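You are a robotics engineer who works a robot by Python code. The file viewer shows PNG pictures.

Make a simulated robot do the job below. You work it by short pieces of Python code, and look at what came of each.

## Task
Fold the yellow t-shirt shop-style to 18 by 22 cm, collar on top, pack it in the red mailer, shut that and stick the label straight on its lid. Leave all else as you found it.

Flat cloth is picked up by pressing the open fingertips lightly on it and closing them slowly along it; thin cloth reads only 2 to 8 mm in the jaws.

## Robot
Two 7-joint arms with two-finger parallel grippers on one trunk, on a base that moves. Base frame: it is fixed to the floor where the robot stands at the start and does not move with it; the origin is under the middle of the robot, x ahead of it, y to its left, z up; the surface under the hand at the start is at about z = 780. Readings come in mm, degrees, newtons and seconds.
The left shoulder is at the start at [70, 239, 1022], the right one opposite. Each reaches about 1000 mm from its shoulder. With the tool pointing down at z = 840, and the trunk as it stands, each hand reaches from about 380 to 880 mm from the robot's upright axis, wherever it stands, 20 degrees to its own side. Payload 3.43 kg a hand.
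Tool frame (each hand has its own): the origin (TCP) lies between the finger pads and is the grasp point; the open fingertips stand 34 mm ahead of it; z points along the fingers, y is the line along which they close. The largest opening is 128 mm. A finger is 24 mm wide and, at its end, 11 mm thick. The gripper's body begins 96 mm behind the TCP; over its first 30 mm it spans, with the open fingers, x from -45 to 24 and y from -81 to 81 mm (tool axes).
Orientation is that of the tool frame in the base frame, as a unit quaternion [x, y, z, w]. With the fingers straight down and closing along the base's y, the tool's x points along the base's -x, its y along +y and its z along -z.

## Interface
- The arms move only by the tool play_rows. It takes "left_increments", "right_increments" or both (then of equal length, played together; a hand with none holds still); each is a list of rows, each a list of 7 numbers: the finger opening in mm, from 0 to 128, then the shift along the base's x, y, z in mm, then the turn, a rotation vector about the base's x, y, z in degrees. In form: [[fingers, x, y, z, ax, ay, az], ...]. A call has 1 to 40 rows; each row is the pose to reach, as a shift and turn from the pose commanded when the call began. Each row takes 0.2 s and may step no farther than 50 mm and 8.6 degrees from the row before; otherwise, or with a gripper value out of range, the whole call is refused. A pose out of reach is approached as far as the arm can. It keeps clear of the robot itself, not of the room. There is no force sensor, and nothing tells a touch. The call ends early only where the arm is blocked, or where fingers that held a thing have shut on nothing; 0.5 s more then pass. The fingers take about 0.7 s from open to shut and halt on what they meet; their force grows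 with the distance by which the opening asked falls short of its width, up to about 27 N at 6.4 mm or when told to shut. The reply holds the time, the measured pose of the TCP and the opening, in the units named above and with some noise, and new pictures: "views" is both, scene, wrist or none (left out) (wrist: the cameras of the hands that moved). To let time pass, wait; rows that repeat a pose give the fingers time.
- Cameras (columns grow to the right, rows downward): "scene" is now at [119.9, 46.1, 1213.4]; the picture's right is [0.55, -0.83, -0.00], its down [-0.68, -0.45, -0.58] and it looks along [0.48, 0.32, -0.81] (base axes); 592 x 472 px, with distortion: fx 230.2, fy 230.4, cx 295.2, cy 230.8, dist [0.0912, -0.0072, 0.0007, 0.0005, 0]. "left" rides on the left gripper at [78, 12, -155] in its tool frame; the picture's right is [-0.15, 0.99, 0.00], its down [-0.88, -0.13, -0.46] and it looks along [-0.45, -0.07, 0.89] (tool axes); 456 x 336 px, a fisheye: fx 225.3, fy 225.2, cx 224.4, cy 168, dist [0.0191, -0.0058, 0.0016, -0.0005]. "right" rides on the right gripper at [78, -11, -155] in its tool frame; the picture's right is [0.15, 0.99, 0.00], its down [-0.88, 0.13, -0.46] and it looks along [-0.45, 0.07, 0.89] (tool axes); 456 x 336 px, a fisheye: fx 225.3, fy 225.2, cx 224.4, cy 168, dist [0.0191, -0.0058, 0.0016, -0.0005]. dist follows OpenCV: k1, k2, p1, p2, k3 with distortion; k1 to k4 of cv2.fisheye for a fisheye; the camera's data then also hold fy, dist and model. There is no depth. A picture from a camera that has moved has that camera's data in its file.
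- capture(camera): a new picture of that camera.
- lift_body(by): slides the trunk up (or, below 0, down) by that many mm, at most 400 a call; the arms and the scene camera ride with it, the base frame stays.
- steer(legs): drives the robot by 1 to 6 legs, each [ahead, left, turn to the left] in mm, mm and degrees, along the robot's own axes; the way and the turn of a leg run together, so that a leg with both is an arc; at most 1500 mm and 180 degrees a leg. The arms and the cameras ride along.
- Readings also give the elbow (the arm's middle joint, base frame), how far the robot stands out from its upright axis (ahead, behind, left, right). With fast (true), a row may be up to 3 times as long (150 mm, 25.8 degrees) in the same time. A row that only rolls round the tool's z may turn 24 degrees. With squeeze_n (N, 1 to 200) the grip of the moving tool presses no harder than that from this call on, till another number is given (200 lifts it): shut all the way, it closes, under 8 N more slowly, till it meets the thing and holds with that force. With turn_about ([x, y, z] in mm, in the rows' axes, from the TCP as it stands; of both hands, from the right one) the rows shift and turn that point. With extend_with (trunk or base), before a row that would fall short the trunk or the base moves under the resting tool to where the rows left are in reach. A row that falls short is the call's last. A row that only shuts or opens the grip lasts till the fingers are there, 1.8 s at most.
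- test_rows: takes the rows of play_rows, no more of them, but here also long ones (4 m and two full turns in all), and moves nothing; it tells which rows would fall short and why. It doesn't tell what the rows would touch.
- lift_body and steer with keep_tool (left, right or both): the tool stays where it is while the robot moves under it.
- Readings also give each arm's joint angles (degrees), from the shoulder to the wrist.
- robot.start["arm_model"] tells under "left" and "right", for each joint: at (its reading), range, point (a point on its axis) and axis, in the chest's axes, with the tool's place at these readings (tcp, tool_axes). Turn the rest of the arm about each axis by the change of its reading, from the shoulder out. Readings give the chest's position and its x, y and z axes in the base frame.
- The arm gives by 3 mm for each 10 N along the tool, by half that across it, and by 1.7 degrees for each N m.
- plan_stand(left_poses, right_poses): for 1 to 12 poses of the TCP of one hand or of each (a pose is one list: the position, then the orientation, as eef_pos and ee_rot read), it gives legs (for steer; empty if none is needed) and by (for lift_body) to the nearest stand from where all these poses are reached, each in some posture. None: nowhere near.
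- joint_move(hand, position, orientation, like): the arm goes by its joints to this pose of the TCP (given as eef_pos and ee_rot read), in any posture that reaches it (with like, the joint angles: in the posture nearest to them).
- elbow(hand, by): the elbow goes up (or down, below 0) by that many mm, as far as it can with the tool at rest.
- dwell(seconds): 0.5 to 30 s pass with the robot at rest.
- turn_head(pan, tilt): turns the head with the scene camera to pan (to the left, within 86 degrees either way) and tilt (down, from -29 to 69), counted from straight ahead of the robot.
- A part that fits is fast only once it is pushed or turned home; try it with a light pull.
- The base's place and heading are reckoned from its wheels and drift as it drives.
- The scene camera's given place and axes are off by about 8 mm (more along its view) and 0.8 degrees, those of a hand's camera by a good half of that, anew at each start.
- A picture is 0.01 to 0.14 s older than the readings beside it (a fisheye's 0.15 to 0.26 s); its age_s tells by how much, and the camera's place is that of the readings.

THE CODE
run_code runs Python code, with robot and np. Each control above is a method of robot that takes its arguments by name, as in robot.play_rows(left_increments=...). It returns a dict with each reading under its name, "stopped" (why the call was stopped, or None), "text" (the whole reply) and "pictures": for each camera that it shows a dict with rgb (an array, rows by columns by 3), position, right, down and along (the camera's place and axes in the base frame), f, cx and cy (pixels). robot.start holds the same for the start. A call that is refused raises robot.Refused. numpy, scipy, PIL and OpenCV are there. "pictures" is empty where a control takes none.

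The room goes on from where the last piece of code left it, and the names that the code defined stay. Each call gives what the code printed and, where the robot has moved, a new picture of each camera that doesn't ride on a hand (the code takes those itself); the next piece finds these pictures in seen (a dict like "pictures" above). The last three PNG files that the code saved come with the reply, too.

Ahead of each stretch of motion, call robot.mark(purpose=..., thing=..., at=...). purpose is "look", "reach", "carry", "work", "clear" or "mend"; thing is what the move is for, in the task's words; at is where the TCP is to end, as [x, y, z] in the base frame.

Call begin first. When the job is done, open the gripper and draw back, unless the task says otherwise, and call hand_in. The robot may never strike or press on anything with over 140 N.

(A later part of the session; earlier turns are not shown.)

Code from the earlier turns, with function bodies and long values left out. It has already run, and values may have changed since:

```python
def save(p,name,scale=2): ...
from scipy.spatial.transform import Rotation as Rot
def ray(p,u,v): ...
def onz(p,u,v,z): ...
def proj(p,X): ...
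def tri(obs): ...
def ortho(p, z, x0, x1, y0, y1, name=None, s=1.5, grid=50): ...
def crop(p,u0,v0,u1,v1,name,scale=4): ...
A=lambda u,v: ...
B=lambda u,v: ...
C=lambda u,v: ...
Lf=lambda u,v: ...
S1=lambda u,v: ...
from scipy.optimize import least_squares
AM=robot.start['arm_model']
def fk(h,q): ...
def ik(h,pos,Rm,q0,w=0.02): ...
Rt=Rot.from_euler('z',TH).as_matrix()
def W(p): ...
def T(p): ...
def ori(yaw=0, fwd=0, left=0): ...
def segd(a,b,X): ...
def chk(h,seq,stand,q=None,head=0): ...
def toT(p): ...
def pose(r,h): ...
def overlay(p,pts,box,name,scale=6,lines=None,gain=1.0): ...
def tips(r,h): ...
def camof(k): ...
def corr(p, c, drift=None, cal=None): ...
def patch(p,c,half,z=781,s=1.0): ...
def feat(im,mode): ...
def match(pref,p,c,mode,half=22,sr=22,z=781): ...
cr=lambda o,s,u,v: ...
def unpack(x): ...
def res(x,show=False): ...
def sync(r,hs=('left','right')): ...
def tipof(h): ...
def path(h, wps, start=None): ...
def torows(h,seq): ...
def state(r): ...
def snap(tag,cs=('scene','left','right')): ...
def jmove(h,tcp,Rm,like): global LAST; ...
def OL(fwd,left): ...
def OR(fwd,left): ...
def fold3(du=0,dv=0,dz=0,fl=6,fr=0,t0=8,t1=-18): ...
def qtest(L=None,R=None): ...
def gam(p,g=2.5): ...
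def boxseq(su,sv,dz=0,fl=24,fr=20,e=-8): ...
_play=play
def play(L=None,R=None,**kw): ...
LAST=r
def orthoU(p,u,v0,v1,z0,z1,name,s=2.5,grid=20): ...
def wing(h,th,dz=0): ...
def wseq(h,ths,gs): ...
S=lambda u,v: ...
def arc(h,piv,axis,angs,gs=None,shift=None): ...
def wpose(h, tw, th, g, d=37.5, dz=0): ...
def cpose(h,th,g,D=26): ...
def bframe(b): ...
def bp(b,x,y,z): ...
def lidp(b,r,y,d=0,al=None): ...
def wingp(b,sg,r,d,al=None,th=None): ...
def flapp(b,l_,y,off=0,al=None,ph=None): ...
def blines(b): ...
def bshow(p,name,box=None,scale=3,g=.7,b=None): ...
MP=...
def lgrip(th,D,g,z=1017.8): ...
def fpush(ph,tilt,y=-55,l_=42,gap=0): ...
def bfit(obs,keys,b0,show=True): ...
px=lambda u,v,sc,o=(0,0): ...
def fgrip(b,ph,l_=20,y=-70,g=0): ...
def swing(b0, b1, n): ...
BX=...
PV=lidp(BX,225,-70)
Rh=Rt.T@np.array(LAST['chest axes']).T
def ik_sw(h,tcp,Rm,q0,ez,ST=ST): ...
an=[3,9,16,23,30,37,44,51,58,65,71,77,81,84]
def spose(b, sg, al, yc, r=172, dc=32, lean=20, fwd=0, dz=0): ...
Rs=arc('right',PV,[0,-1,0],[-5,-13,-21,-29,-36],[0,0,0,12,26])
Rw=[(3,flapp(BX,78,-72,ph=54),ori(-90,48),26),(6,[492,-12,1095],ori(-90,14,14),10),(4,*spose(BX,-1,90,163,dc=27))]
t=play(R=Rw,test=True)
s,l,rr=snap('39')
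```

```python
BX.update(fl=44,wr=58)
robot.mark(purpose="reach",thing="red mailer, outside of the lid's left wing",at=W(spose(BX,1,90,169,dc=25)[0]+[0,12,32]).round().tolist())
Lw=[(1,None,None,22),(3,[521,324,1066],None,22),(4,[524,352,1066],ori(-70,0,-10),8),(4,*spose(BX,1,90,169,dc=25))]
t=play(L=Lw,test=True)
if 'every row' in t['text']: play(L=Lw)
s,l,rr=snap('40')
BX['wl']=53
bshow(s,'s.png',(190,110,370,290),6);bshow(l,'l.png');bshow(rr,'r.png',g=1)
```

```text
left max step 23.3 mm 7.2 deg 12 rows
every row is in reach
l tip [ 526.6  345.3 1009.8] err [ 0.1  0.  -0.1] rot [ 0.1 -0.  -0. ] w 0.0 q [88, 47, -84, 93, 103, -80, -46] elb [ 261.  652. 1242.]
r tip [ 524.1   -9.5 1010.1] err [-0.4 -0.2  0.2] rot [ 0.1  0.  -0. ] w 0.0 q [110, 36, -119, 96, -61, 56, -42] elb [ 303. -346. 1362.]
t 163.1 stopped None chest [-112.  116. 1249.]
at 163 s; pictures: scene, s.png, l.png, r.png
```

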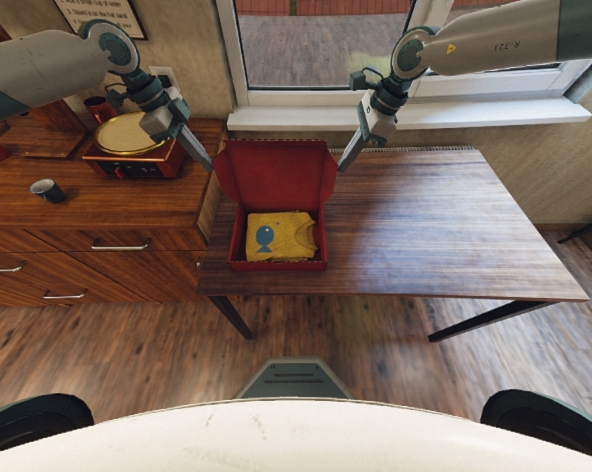

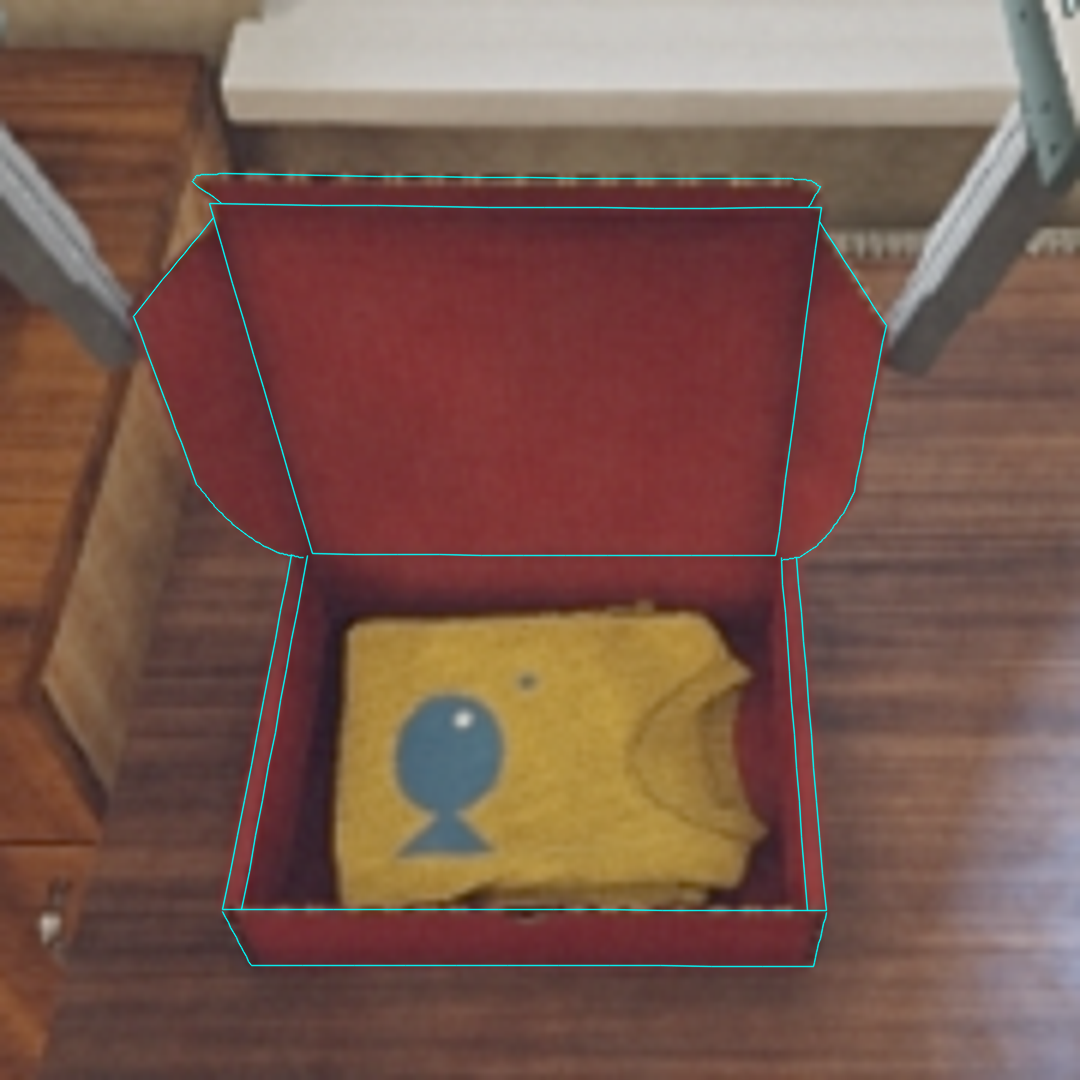

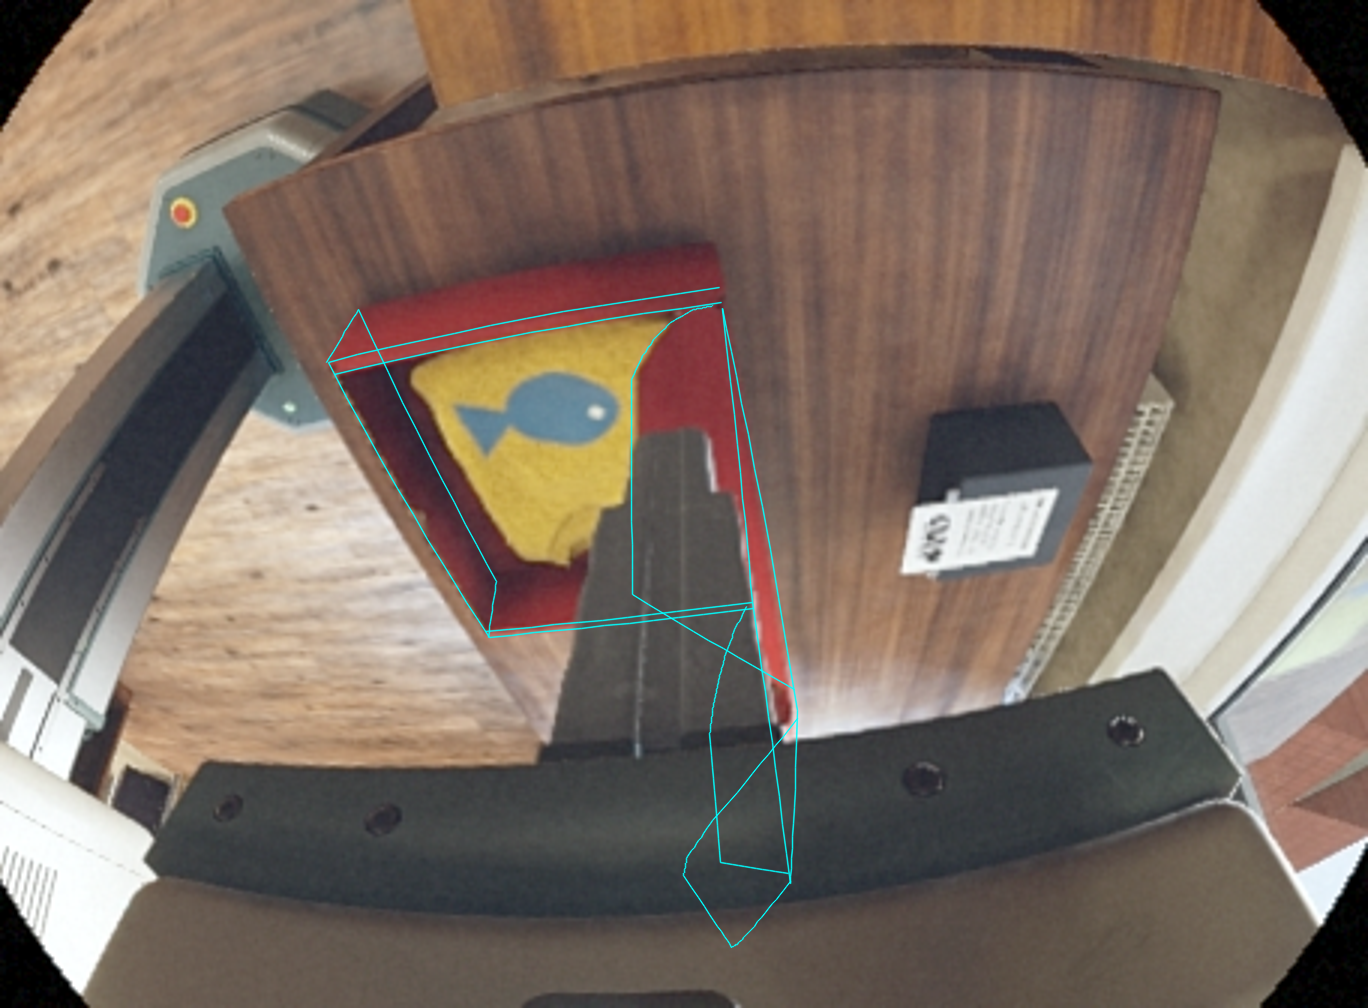

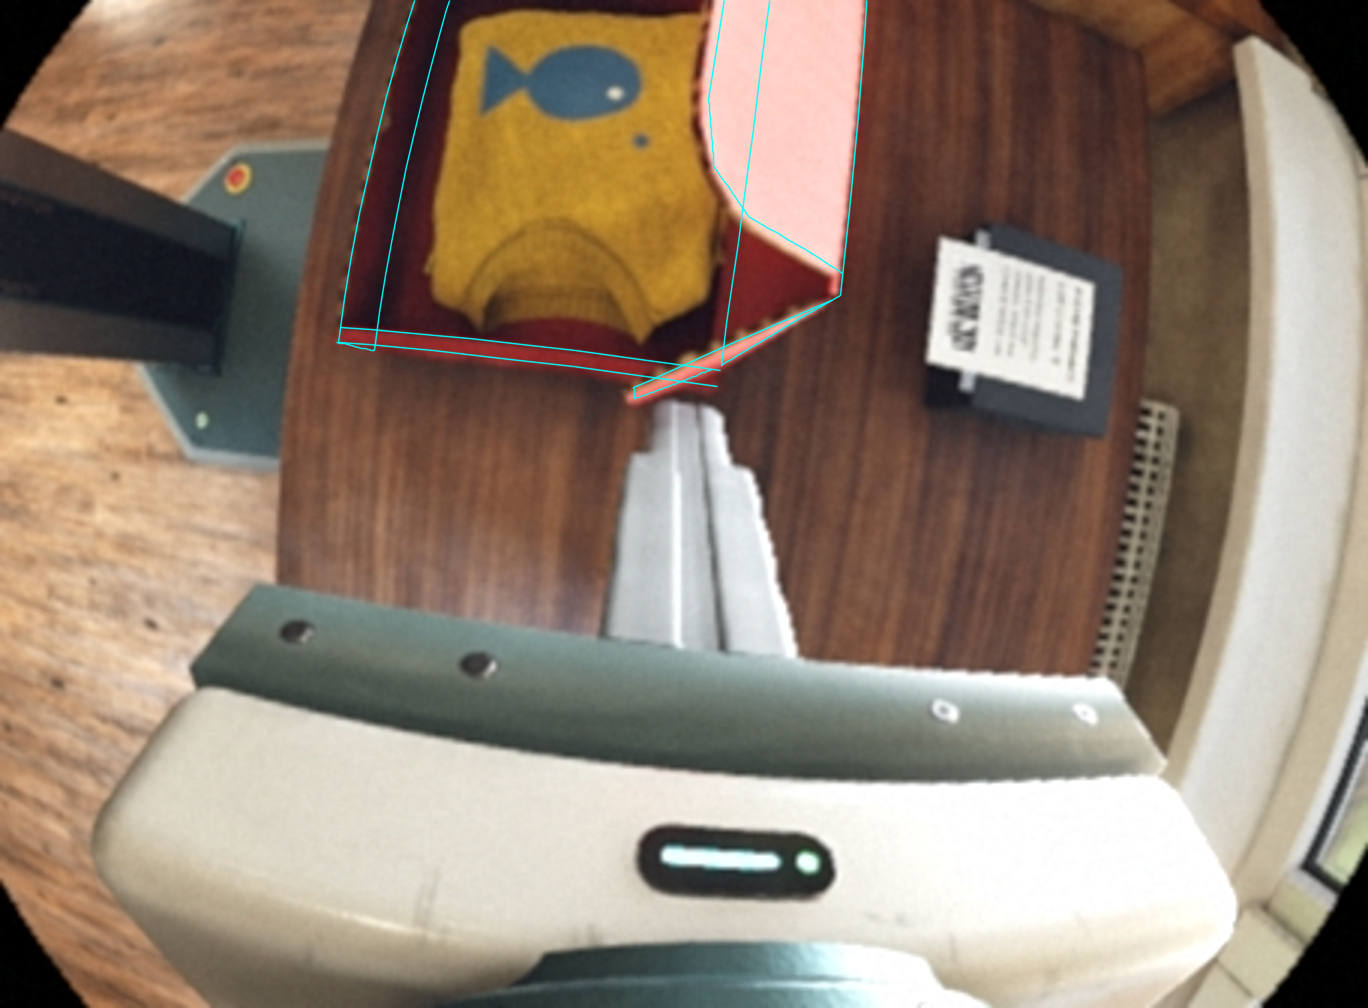

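```python
robot.mark(purpose="work",thing="red mailer, hold the wings in and lower the lid",at=W(spose(BX,1,24,130.5,dc=34)[0]+[0,12,32]).round().tolist())
def wp(sg,th):
    t=np.radians(th);return spose(BX,sg,90,133+45*np.cos(t)+1.3/np.sin(t),dc=45*np.sin(t)-11)
Lw=[(1,*wp(1,a)) for a in(53,60,68,76,84,90)]+[(2,*spose(BX,1,90,130.3,dc=34))]
Rw=[(1,*wp(-1,a)) for a in(57,63,70,77,84,90)]+[(2,*spose(BX,-1,90,130.3,dc=34))]
play(L=Lw,R=Rw)
s,l,rr=snap('41')
BX.update(wl=96,wr=96)
bshow(s,'s.png',(190,110,370,290),6);bshow(l,'l.png');bshow(rr,'r.png',g=1)
```

```text
l tip [ 518.   309.2 1009.9] err [0.5 2.6 0. ] rot [ 0.6 -0.1  0. ] w 0.0 q [88, 45, -84, 96, 101, -79, -40] elb [ 274.  637. 1243.]
r tip [ 517.    20.7 1009.8] err [-0.5 -2.7 -0.1] rot [-0.3 -0.  -0.1] w 0.0 q [111, 32, -120, 97, -61, 54, -38] elb [ 314. -325. 1371.]
t 165.3 stopped None chest [-112.  116. 1251.]
at 166 s; pictures: scene, s.png, l.png, r.png
```

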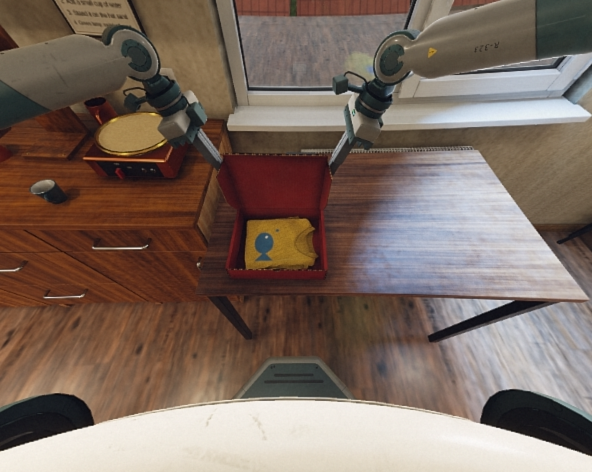

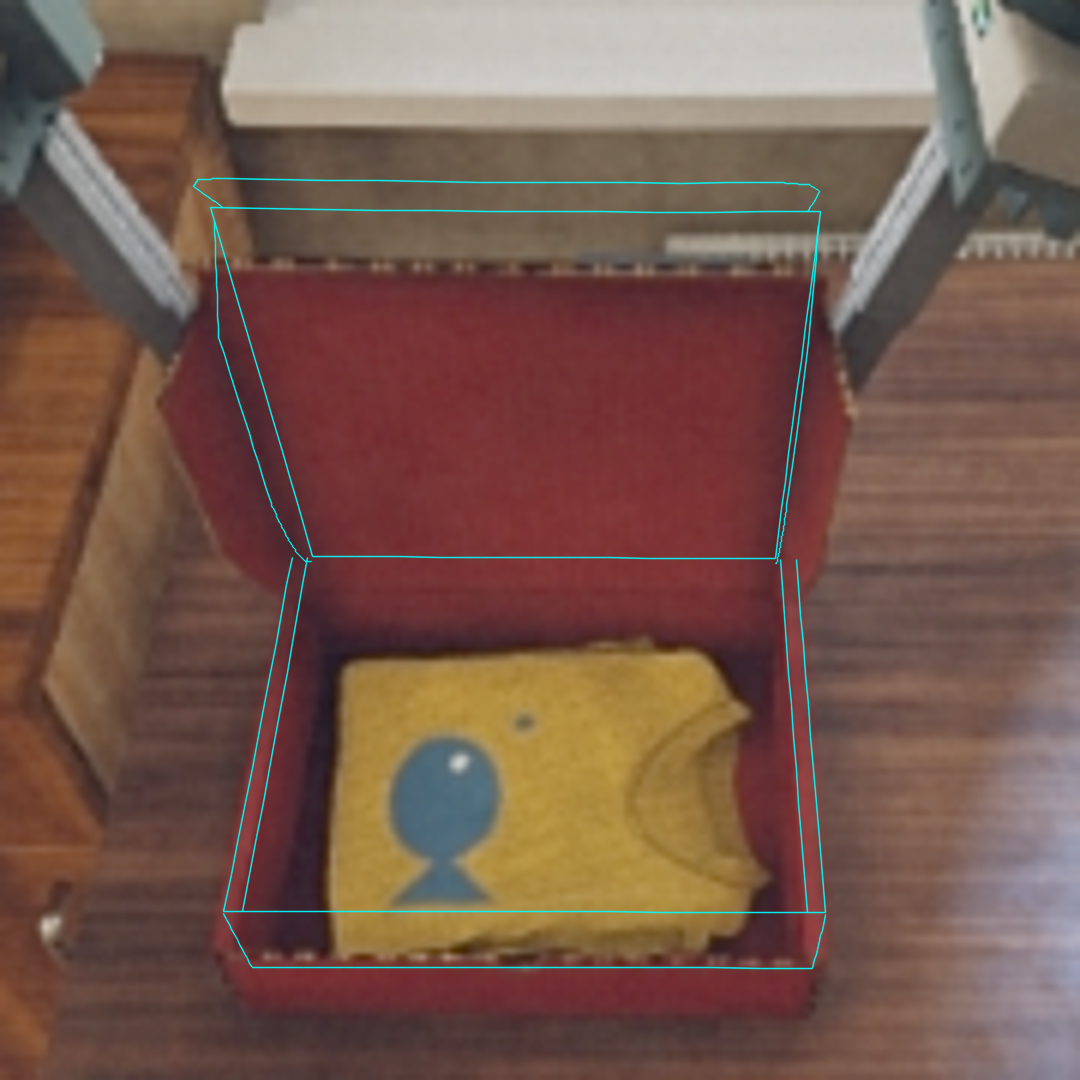

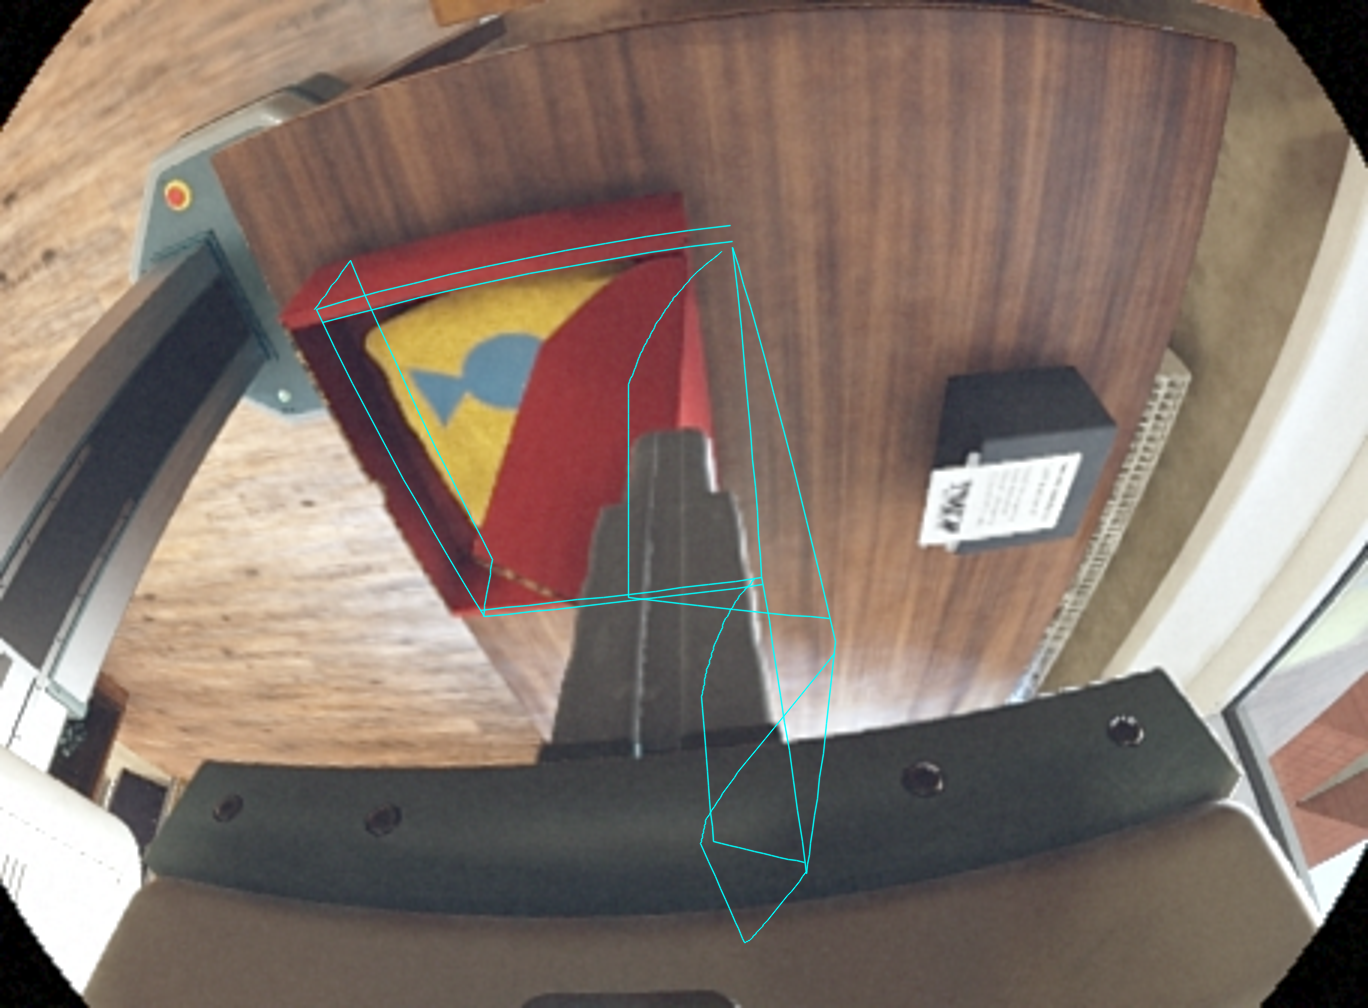

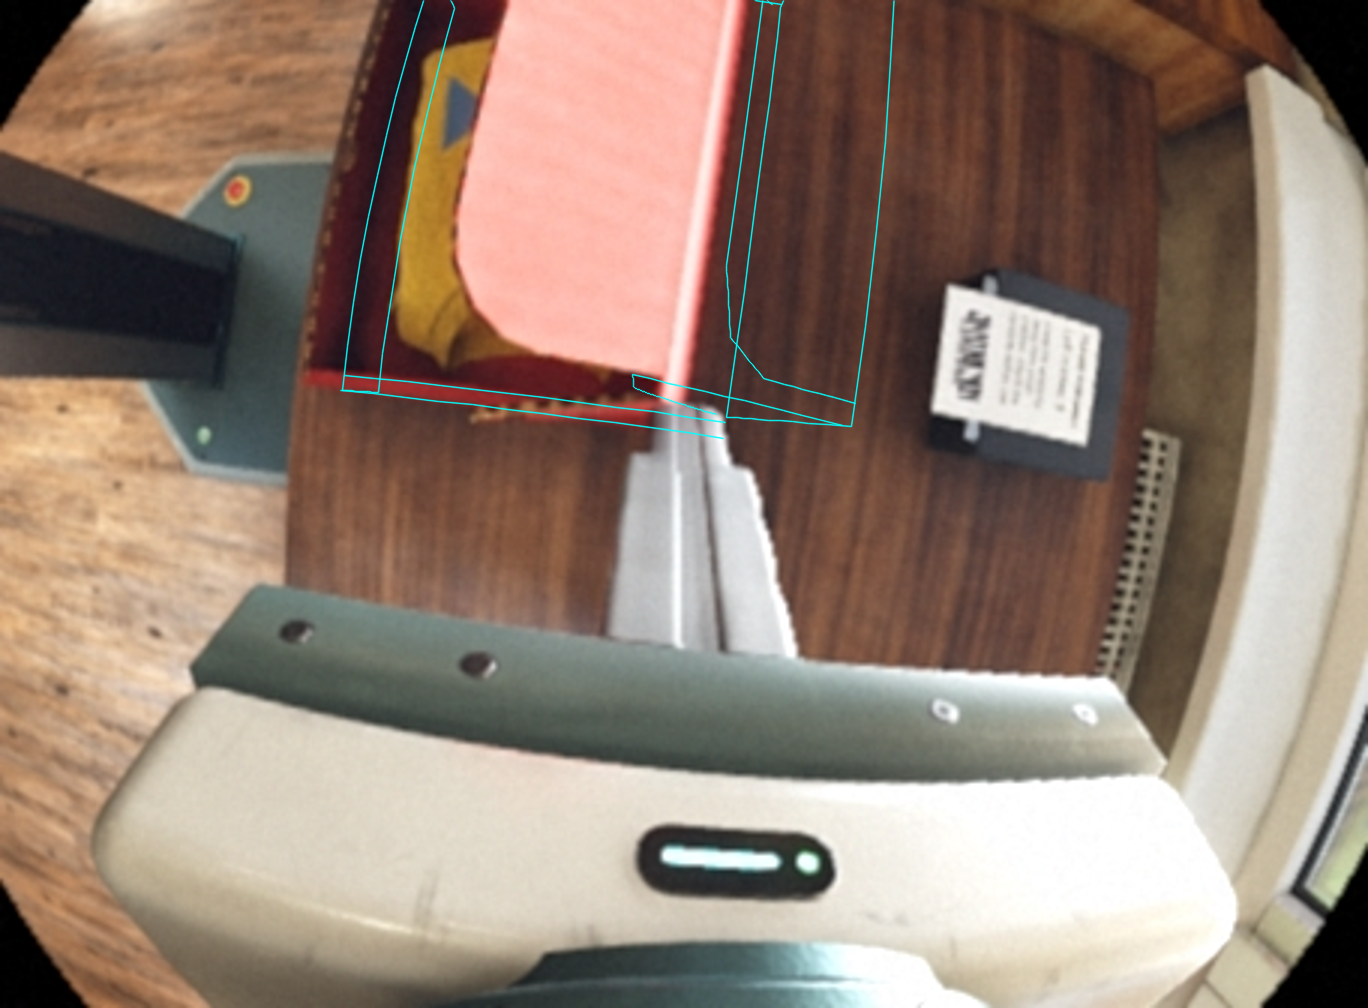

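```python
s,l,rr=snap('42')
print(BX)
save(s,'s42.png'); save(l,'l42.png'); save(rr,'r42.png')
import inspect
```

```text
{'u': 551.5, 'v': 165.0, 'yaw': 0.0, 'al': np.float64(90.2159347808988), 'wl': 96, 'wr': 96, 'fl': 44}
at 166 s; pictures: s42.png, l42.png, r42.png
```

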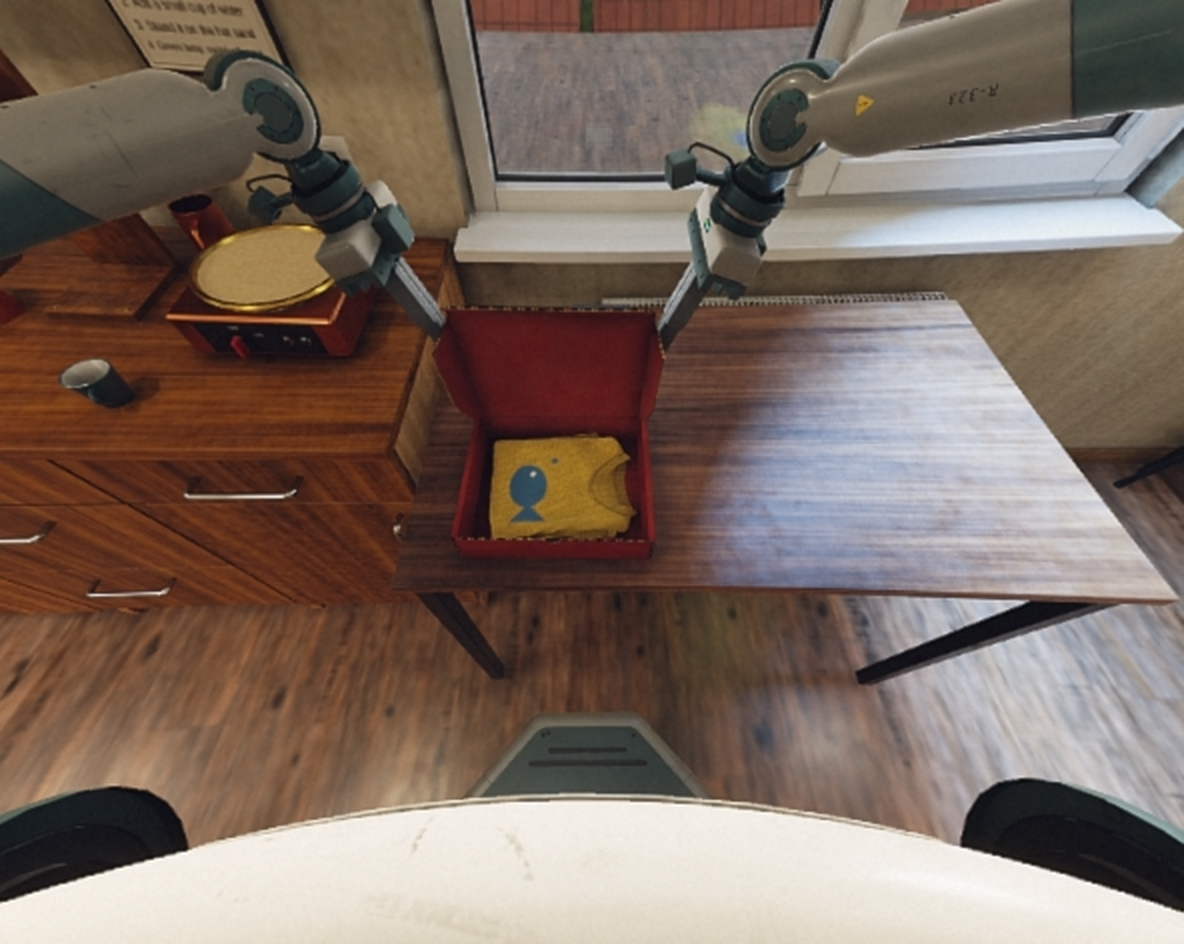

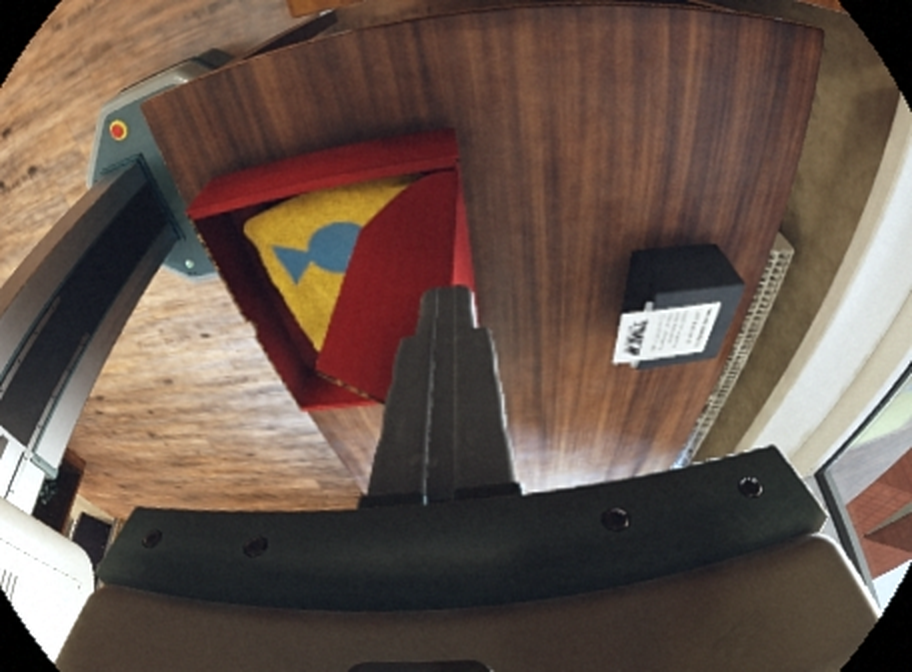

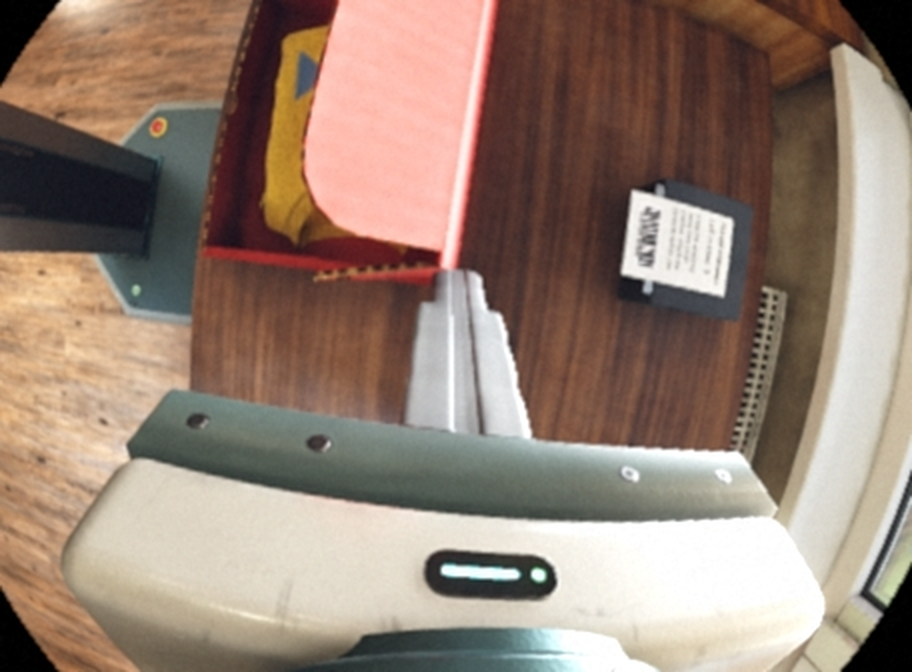

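```python
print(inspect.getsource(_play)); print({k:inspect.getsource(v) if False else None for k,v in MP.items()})
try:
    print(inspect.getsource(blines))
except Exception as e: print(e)
b=dict(BX);b.update(u=522,v=166,yaw=-1,al=88,wl=75,wr=75)
bshow(s,'a.png',(190,130,370,310),6,b=b)
bshow(l,'b.png',(60,30,300,230),4,b=b)
bshow(rr,'c.png',(70,0,310,200),4,b=b)
state(LAST)
```

```text
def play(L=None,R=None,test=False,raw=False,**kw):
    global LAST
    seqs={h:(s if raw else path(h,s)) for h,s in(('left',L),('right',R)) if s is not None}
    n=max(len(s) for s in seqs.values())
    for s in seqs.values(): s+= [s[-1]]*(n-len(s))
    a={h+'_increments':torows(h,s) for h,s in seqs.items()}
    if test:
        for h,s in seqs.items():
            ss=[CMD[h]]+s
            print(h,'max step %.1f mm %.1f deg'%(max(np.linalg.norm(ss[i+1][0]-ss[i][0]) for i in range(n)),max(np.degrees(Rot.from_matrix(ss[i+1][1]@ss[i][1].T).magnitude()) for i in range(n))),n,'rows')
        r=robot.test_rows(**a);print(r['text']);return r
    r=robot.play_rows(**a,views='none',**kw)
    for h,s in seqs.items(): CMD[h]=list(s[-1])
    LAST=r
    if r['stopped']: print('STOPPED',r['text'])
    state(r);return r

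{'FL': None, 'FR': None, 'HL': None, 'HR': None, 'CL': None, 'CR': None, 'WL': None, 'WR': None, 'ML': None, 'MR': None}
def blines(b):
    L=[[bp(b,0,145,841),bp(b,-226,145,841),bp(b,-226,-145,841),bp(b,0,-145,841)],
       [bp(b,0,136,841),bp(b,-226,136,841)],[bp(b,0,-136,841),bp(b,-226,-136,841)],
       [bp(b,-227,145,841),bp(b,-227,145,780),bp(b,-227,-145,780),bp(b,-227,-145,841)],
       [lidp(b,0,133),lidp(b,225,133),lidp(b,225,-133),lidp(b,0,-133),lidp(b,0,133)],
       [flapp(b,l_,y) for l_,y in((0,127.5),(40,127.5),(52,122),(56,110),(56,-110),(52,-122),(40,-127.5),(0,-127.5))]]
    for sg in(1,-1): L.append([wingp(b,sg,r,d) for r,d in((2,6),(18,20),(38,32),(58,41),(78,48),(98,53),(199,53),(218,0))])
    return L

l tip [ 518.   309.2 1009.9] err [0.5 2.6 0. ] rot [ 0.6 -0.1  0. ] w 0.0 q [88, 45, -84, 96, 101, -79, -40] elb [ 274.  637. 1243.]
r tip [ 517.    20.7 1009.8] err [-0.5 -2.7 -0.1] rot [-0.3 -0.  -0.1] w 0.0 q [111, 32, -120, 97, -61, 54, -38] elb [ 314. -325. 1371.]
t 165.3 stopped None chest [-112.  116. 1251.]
at 166 s; pictures: a.png, b.png, c.png
```

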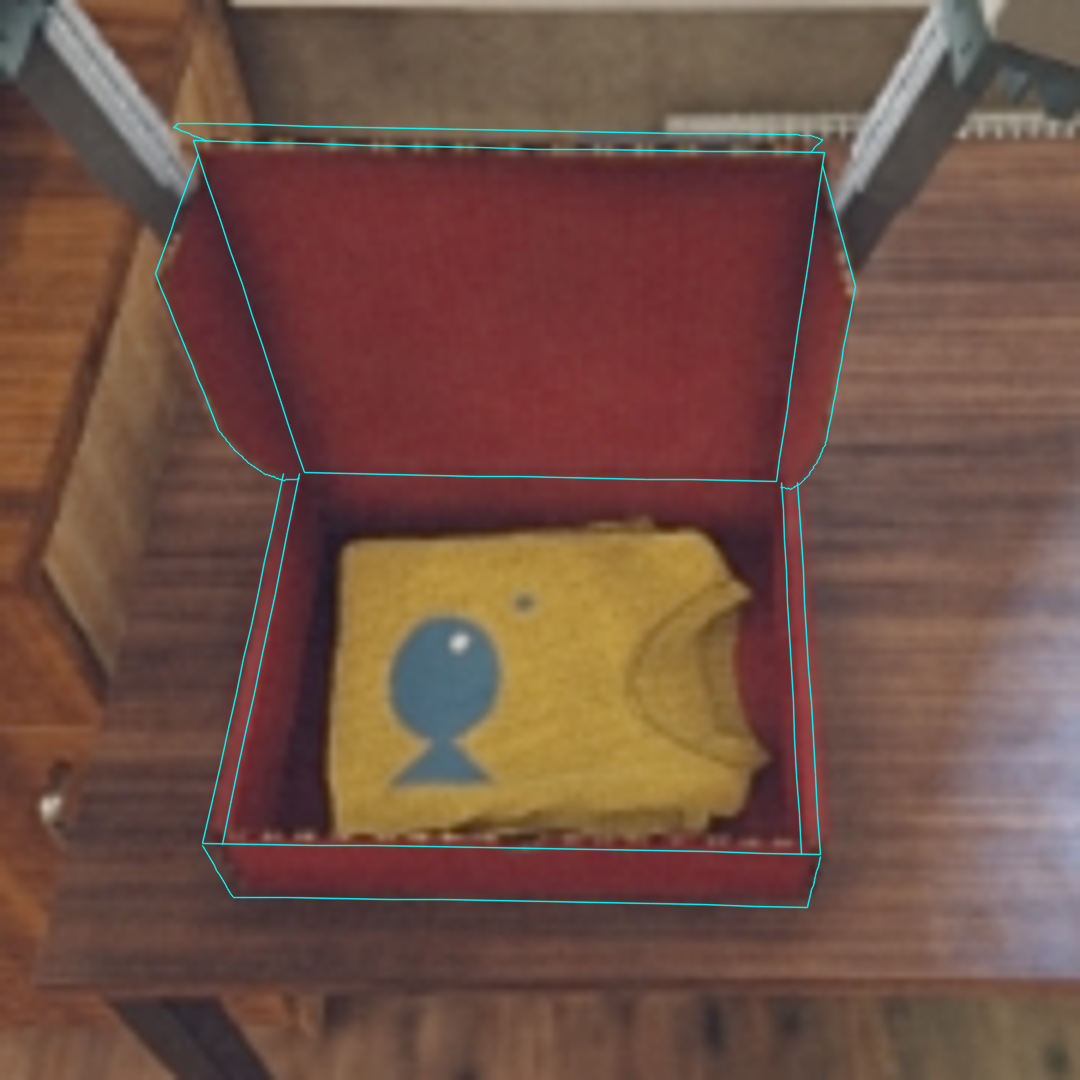

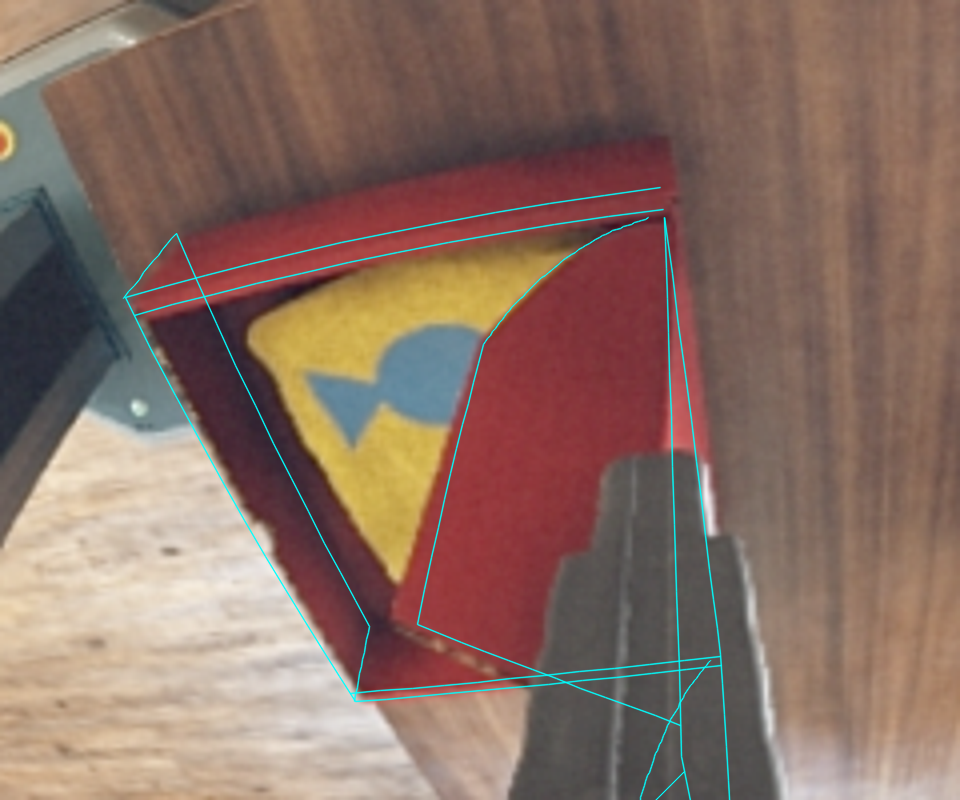

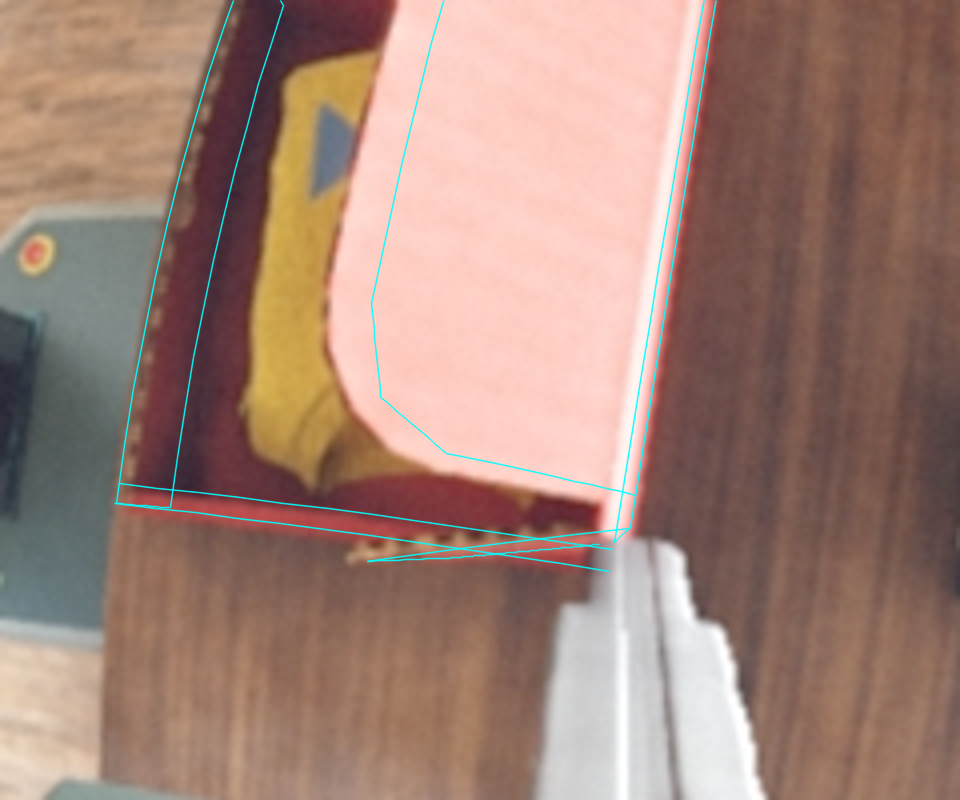

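```python
obs=[(s,'FL',*px(205,836,6,(190,130))),(s,'FR',*px(821,846,6,(190,130))),(s,'WL',*px(156,272,6,(190,130))),(s,'WR',*px(856,291,6,(190,130))),
(l,'FL',*px(131,298,4,(60,30))),(l,'WL',*px(392,620,4,(60,30))),(rr,'FR',*px(113,510,4,(70,0))),(rr,'WR',*px(348,557,4,(70,0))),(rr,'CR',*px(612,535,4,(70,0)))]
b=bfit(obs,['u','v','yaw','al','wl','wr'],b)
for ph in (44,50): 
    b['fl']=ph;print(ph,proj(rr,flapp(b,56,-90))[0],px(330,300,4,(70,0)))
b['fl']=48
bshow(s,'a.png',(190,130,370,310),6,b=b)
bshow(l,'b.png',(60,30,300,230),4,b=b)
bshow(rr,'c.png',(70,0,310,200),4,b=b)
for h in('left','right'):
    m=robot.start['arm_model'][h]
    print(h,[j['range'] for j in (m['joints'] if 'joints' in m else m)] if isinstance(m,(dict,list)) else m)
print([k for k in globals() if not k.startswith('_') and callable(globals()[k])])
```

```text
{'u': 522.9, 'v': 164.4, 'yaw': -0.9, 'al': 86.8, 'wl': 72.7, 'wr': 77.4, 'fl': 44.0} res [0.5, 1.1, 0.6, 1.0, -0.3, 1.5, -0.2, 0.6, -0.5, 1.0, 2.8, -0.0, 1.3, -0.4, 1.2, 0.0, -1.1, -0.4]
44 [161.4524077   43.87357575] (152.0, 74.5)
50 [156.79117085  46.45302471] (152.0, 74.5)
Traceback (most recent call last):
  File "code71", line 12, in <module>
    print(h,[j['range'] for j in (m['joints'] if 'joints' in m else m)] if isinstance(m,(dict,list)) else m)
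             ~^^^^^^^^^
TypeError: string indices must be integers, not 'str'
at 166 s; pictures: a.png, b.png, c.png
```

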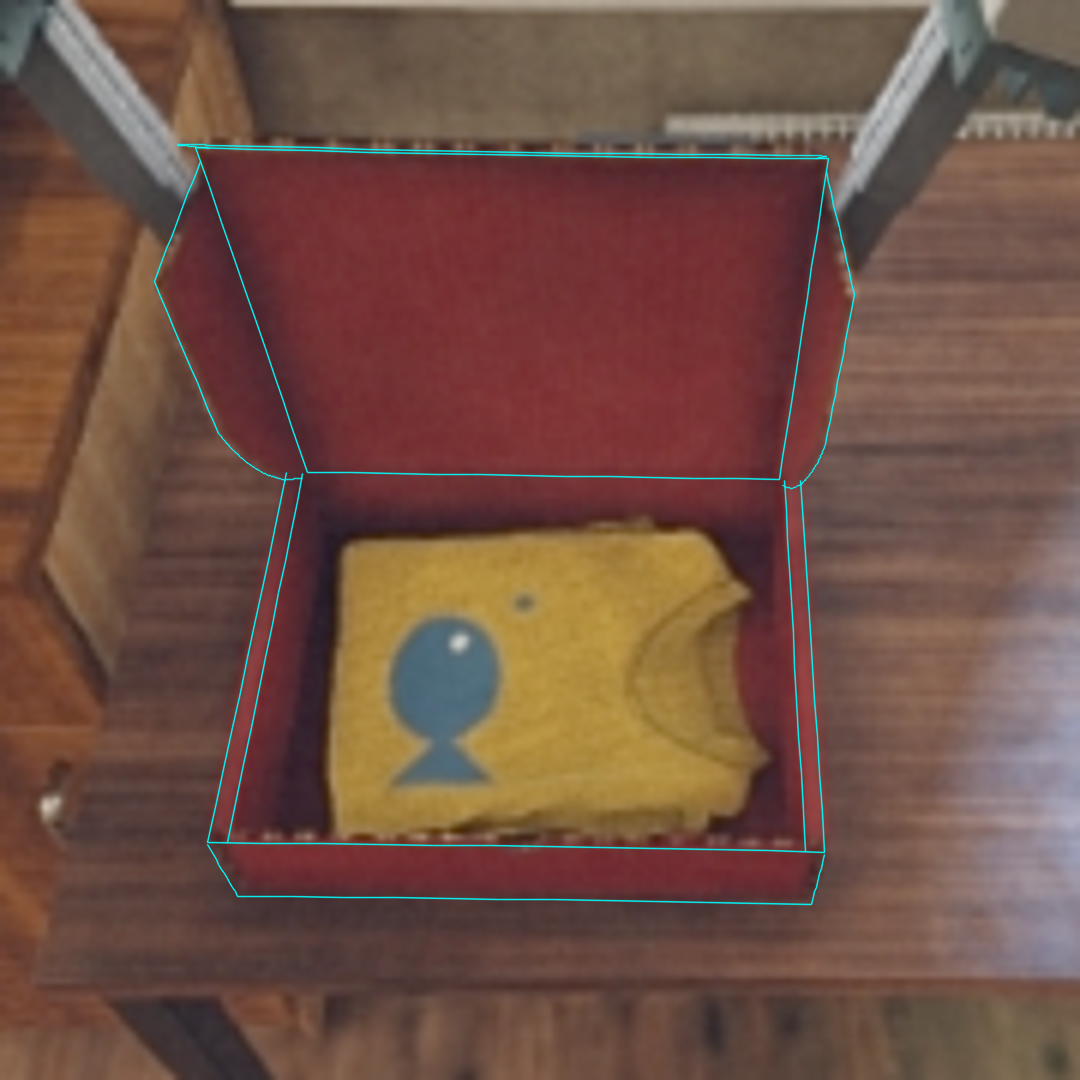

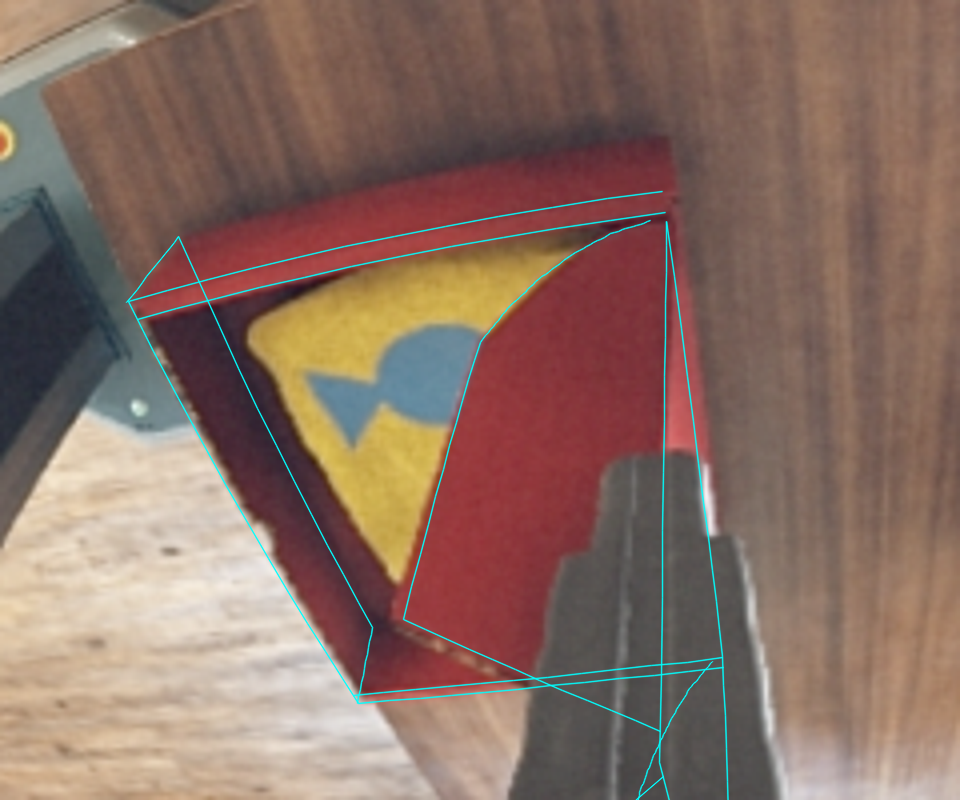

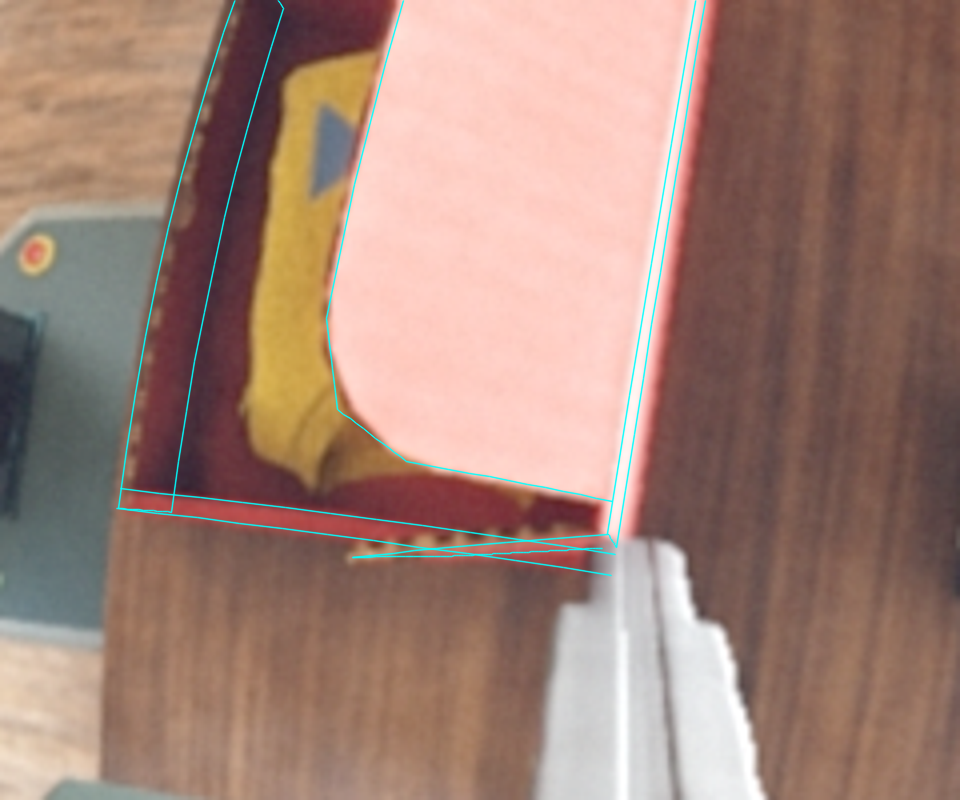

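```python
b.update(u=523.5,v=164.8,fl=47);BX=dict(b)
print({k:(v if k in('range','at') else '..') for k,v in robot.start['arm_model']['left'].items()} if 'range' in robot.start['arm_model']['left'] else robot.start['arm_model']['left'])
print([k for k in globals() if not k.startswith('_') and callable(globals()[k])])
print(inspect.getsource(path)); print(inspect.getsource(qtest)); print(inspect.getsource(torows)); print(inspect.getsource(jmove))
```

```text
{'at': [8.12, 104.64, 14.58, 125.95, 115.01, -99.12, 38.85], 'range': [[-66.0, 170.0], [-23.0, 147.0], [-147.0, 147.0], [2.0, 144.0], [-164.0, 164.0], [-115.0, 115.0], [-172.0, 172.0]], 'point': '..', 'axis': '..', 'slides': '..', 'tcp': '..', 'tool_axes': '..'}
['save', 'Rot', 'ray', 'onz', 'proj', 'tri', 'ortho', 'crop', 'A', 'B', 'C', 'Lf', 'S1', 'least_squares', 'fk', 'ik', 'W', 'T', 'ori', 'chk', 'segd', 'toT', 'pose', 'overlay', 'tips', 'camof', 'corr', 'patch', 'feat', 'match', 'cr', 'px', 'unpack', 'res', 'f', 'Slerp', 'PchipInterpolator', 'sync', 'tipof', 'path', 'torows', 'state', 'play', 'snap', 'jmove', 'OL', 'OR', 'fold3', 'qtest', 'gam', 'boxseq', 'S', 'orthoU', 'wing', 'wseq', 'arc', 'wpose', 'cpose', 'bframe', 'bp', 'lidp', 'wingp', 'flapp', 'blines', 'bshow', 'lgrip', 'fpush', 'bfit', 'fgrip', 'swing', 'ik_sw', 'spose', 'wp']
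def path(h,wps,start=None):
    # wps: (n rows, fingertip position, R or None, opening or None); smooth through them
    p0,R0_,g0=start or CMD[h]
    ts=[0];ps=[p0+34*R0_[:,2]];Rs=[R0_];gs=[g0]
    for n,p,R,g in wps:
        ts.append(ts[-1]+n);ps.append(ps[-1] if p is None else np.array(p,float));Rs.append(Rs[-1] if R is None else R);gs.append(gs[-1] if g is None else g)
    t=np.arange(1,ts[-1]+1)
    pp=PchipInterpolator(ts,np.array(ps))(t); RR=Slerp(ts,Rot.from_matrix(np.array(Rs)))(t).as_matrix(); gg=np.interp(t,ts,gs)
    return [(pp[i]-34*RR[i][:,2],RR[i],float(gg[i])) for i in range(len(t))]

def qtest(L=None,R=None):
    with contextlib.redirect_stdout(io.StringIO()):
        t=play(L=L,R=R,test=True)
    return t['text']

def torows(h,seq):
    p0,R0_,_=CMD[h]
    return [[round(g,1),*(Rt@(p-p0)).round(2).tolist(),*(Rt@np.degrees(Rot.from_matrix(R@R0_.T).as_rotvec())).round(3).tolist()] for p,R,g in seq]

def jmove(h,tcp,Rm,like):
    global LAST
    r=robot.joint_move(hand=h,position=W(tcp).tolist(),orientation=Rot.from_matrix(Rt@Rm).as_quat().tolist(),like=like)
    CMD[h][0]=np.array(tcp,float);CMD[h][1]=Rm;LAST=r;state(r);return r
at 166 s; pictures: none, as the robot has not moved
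```

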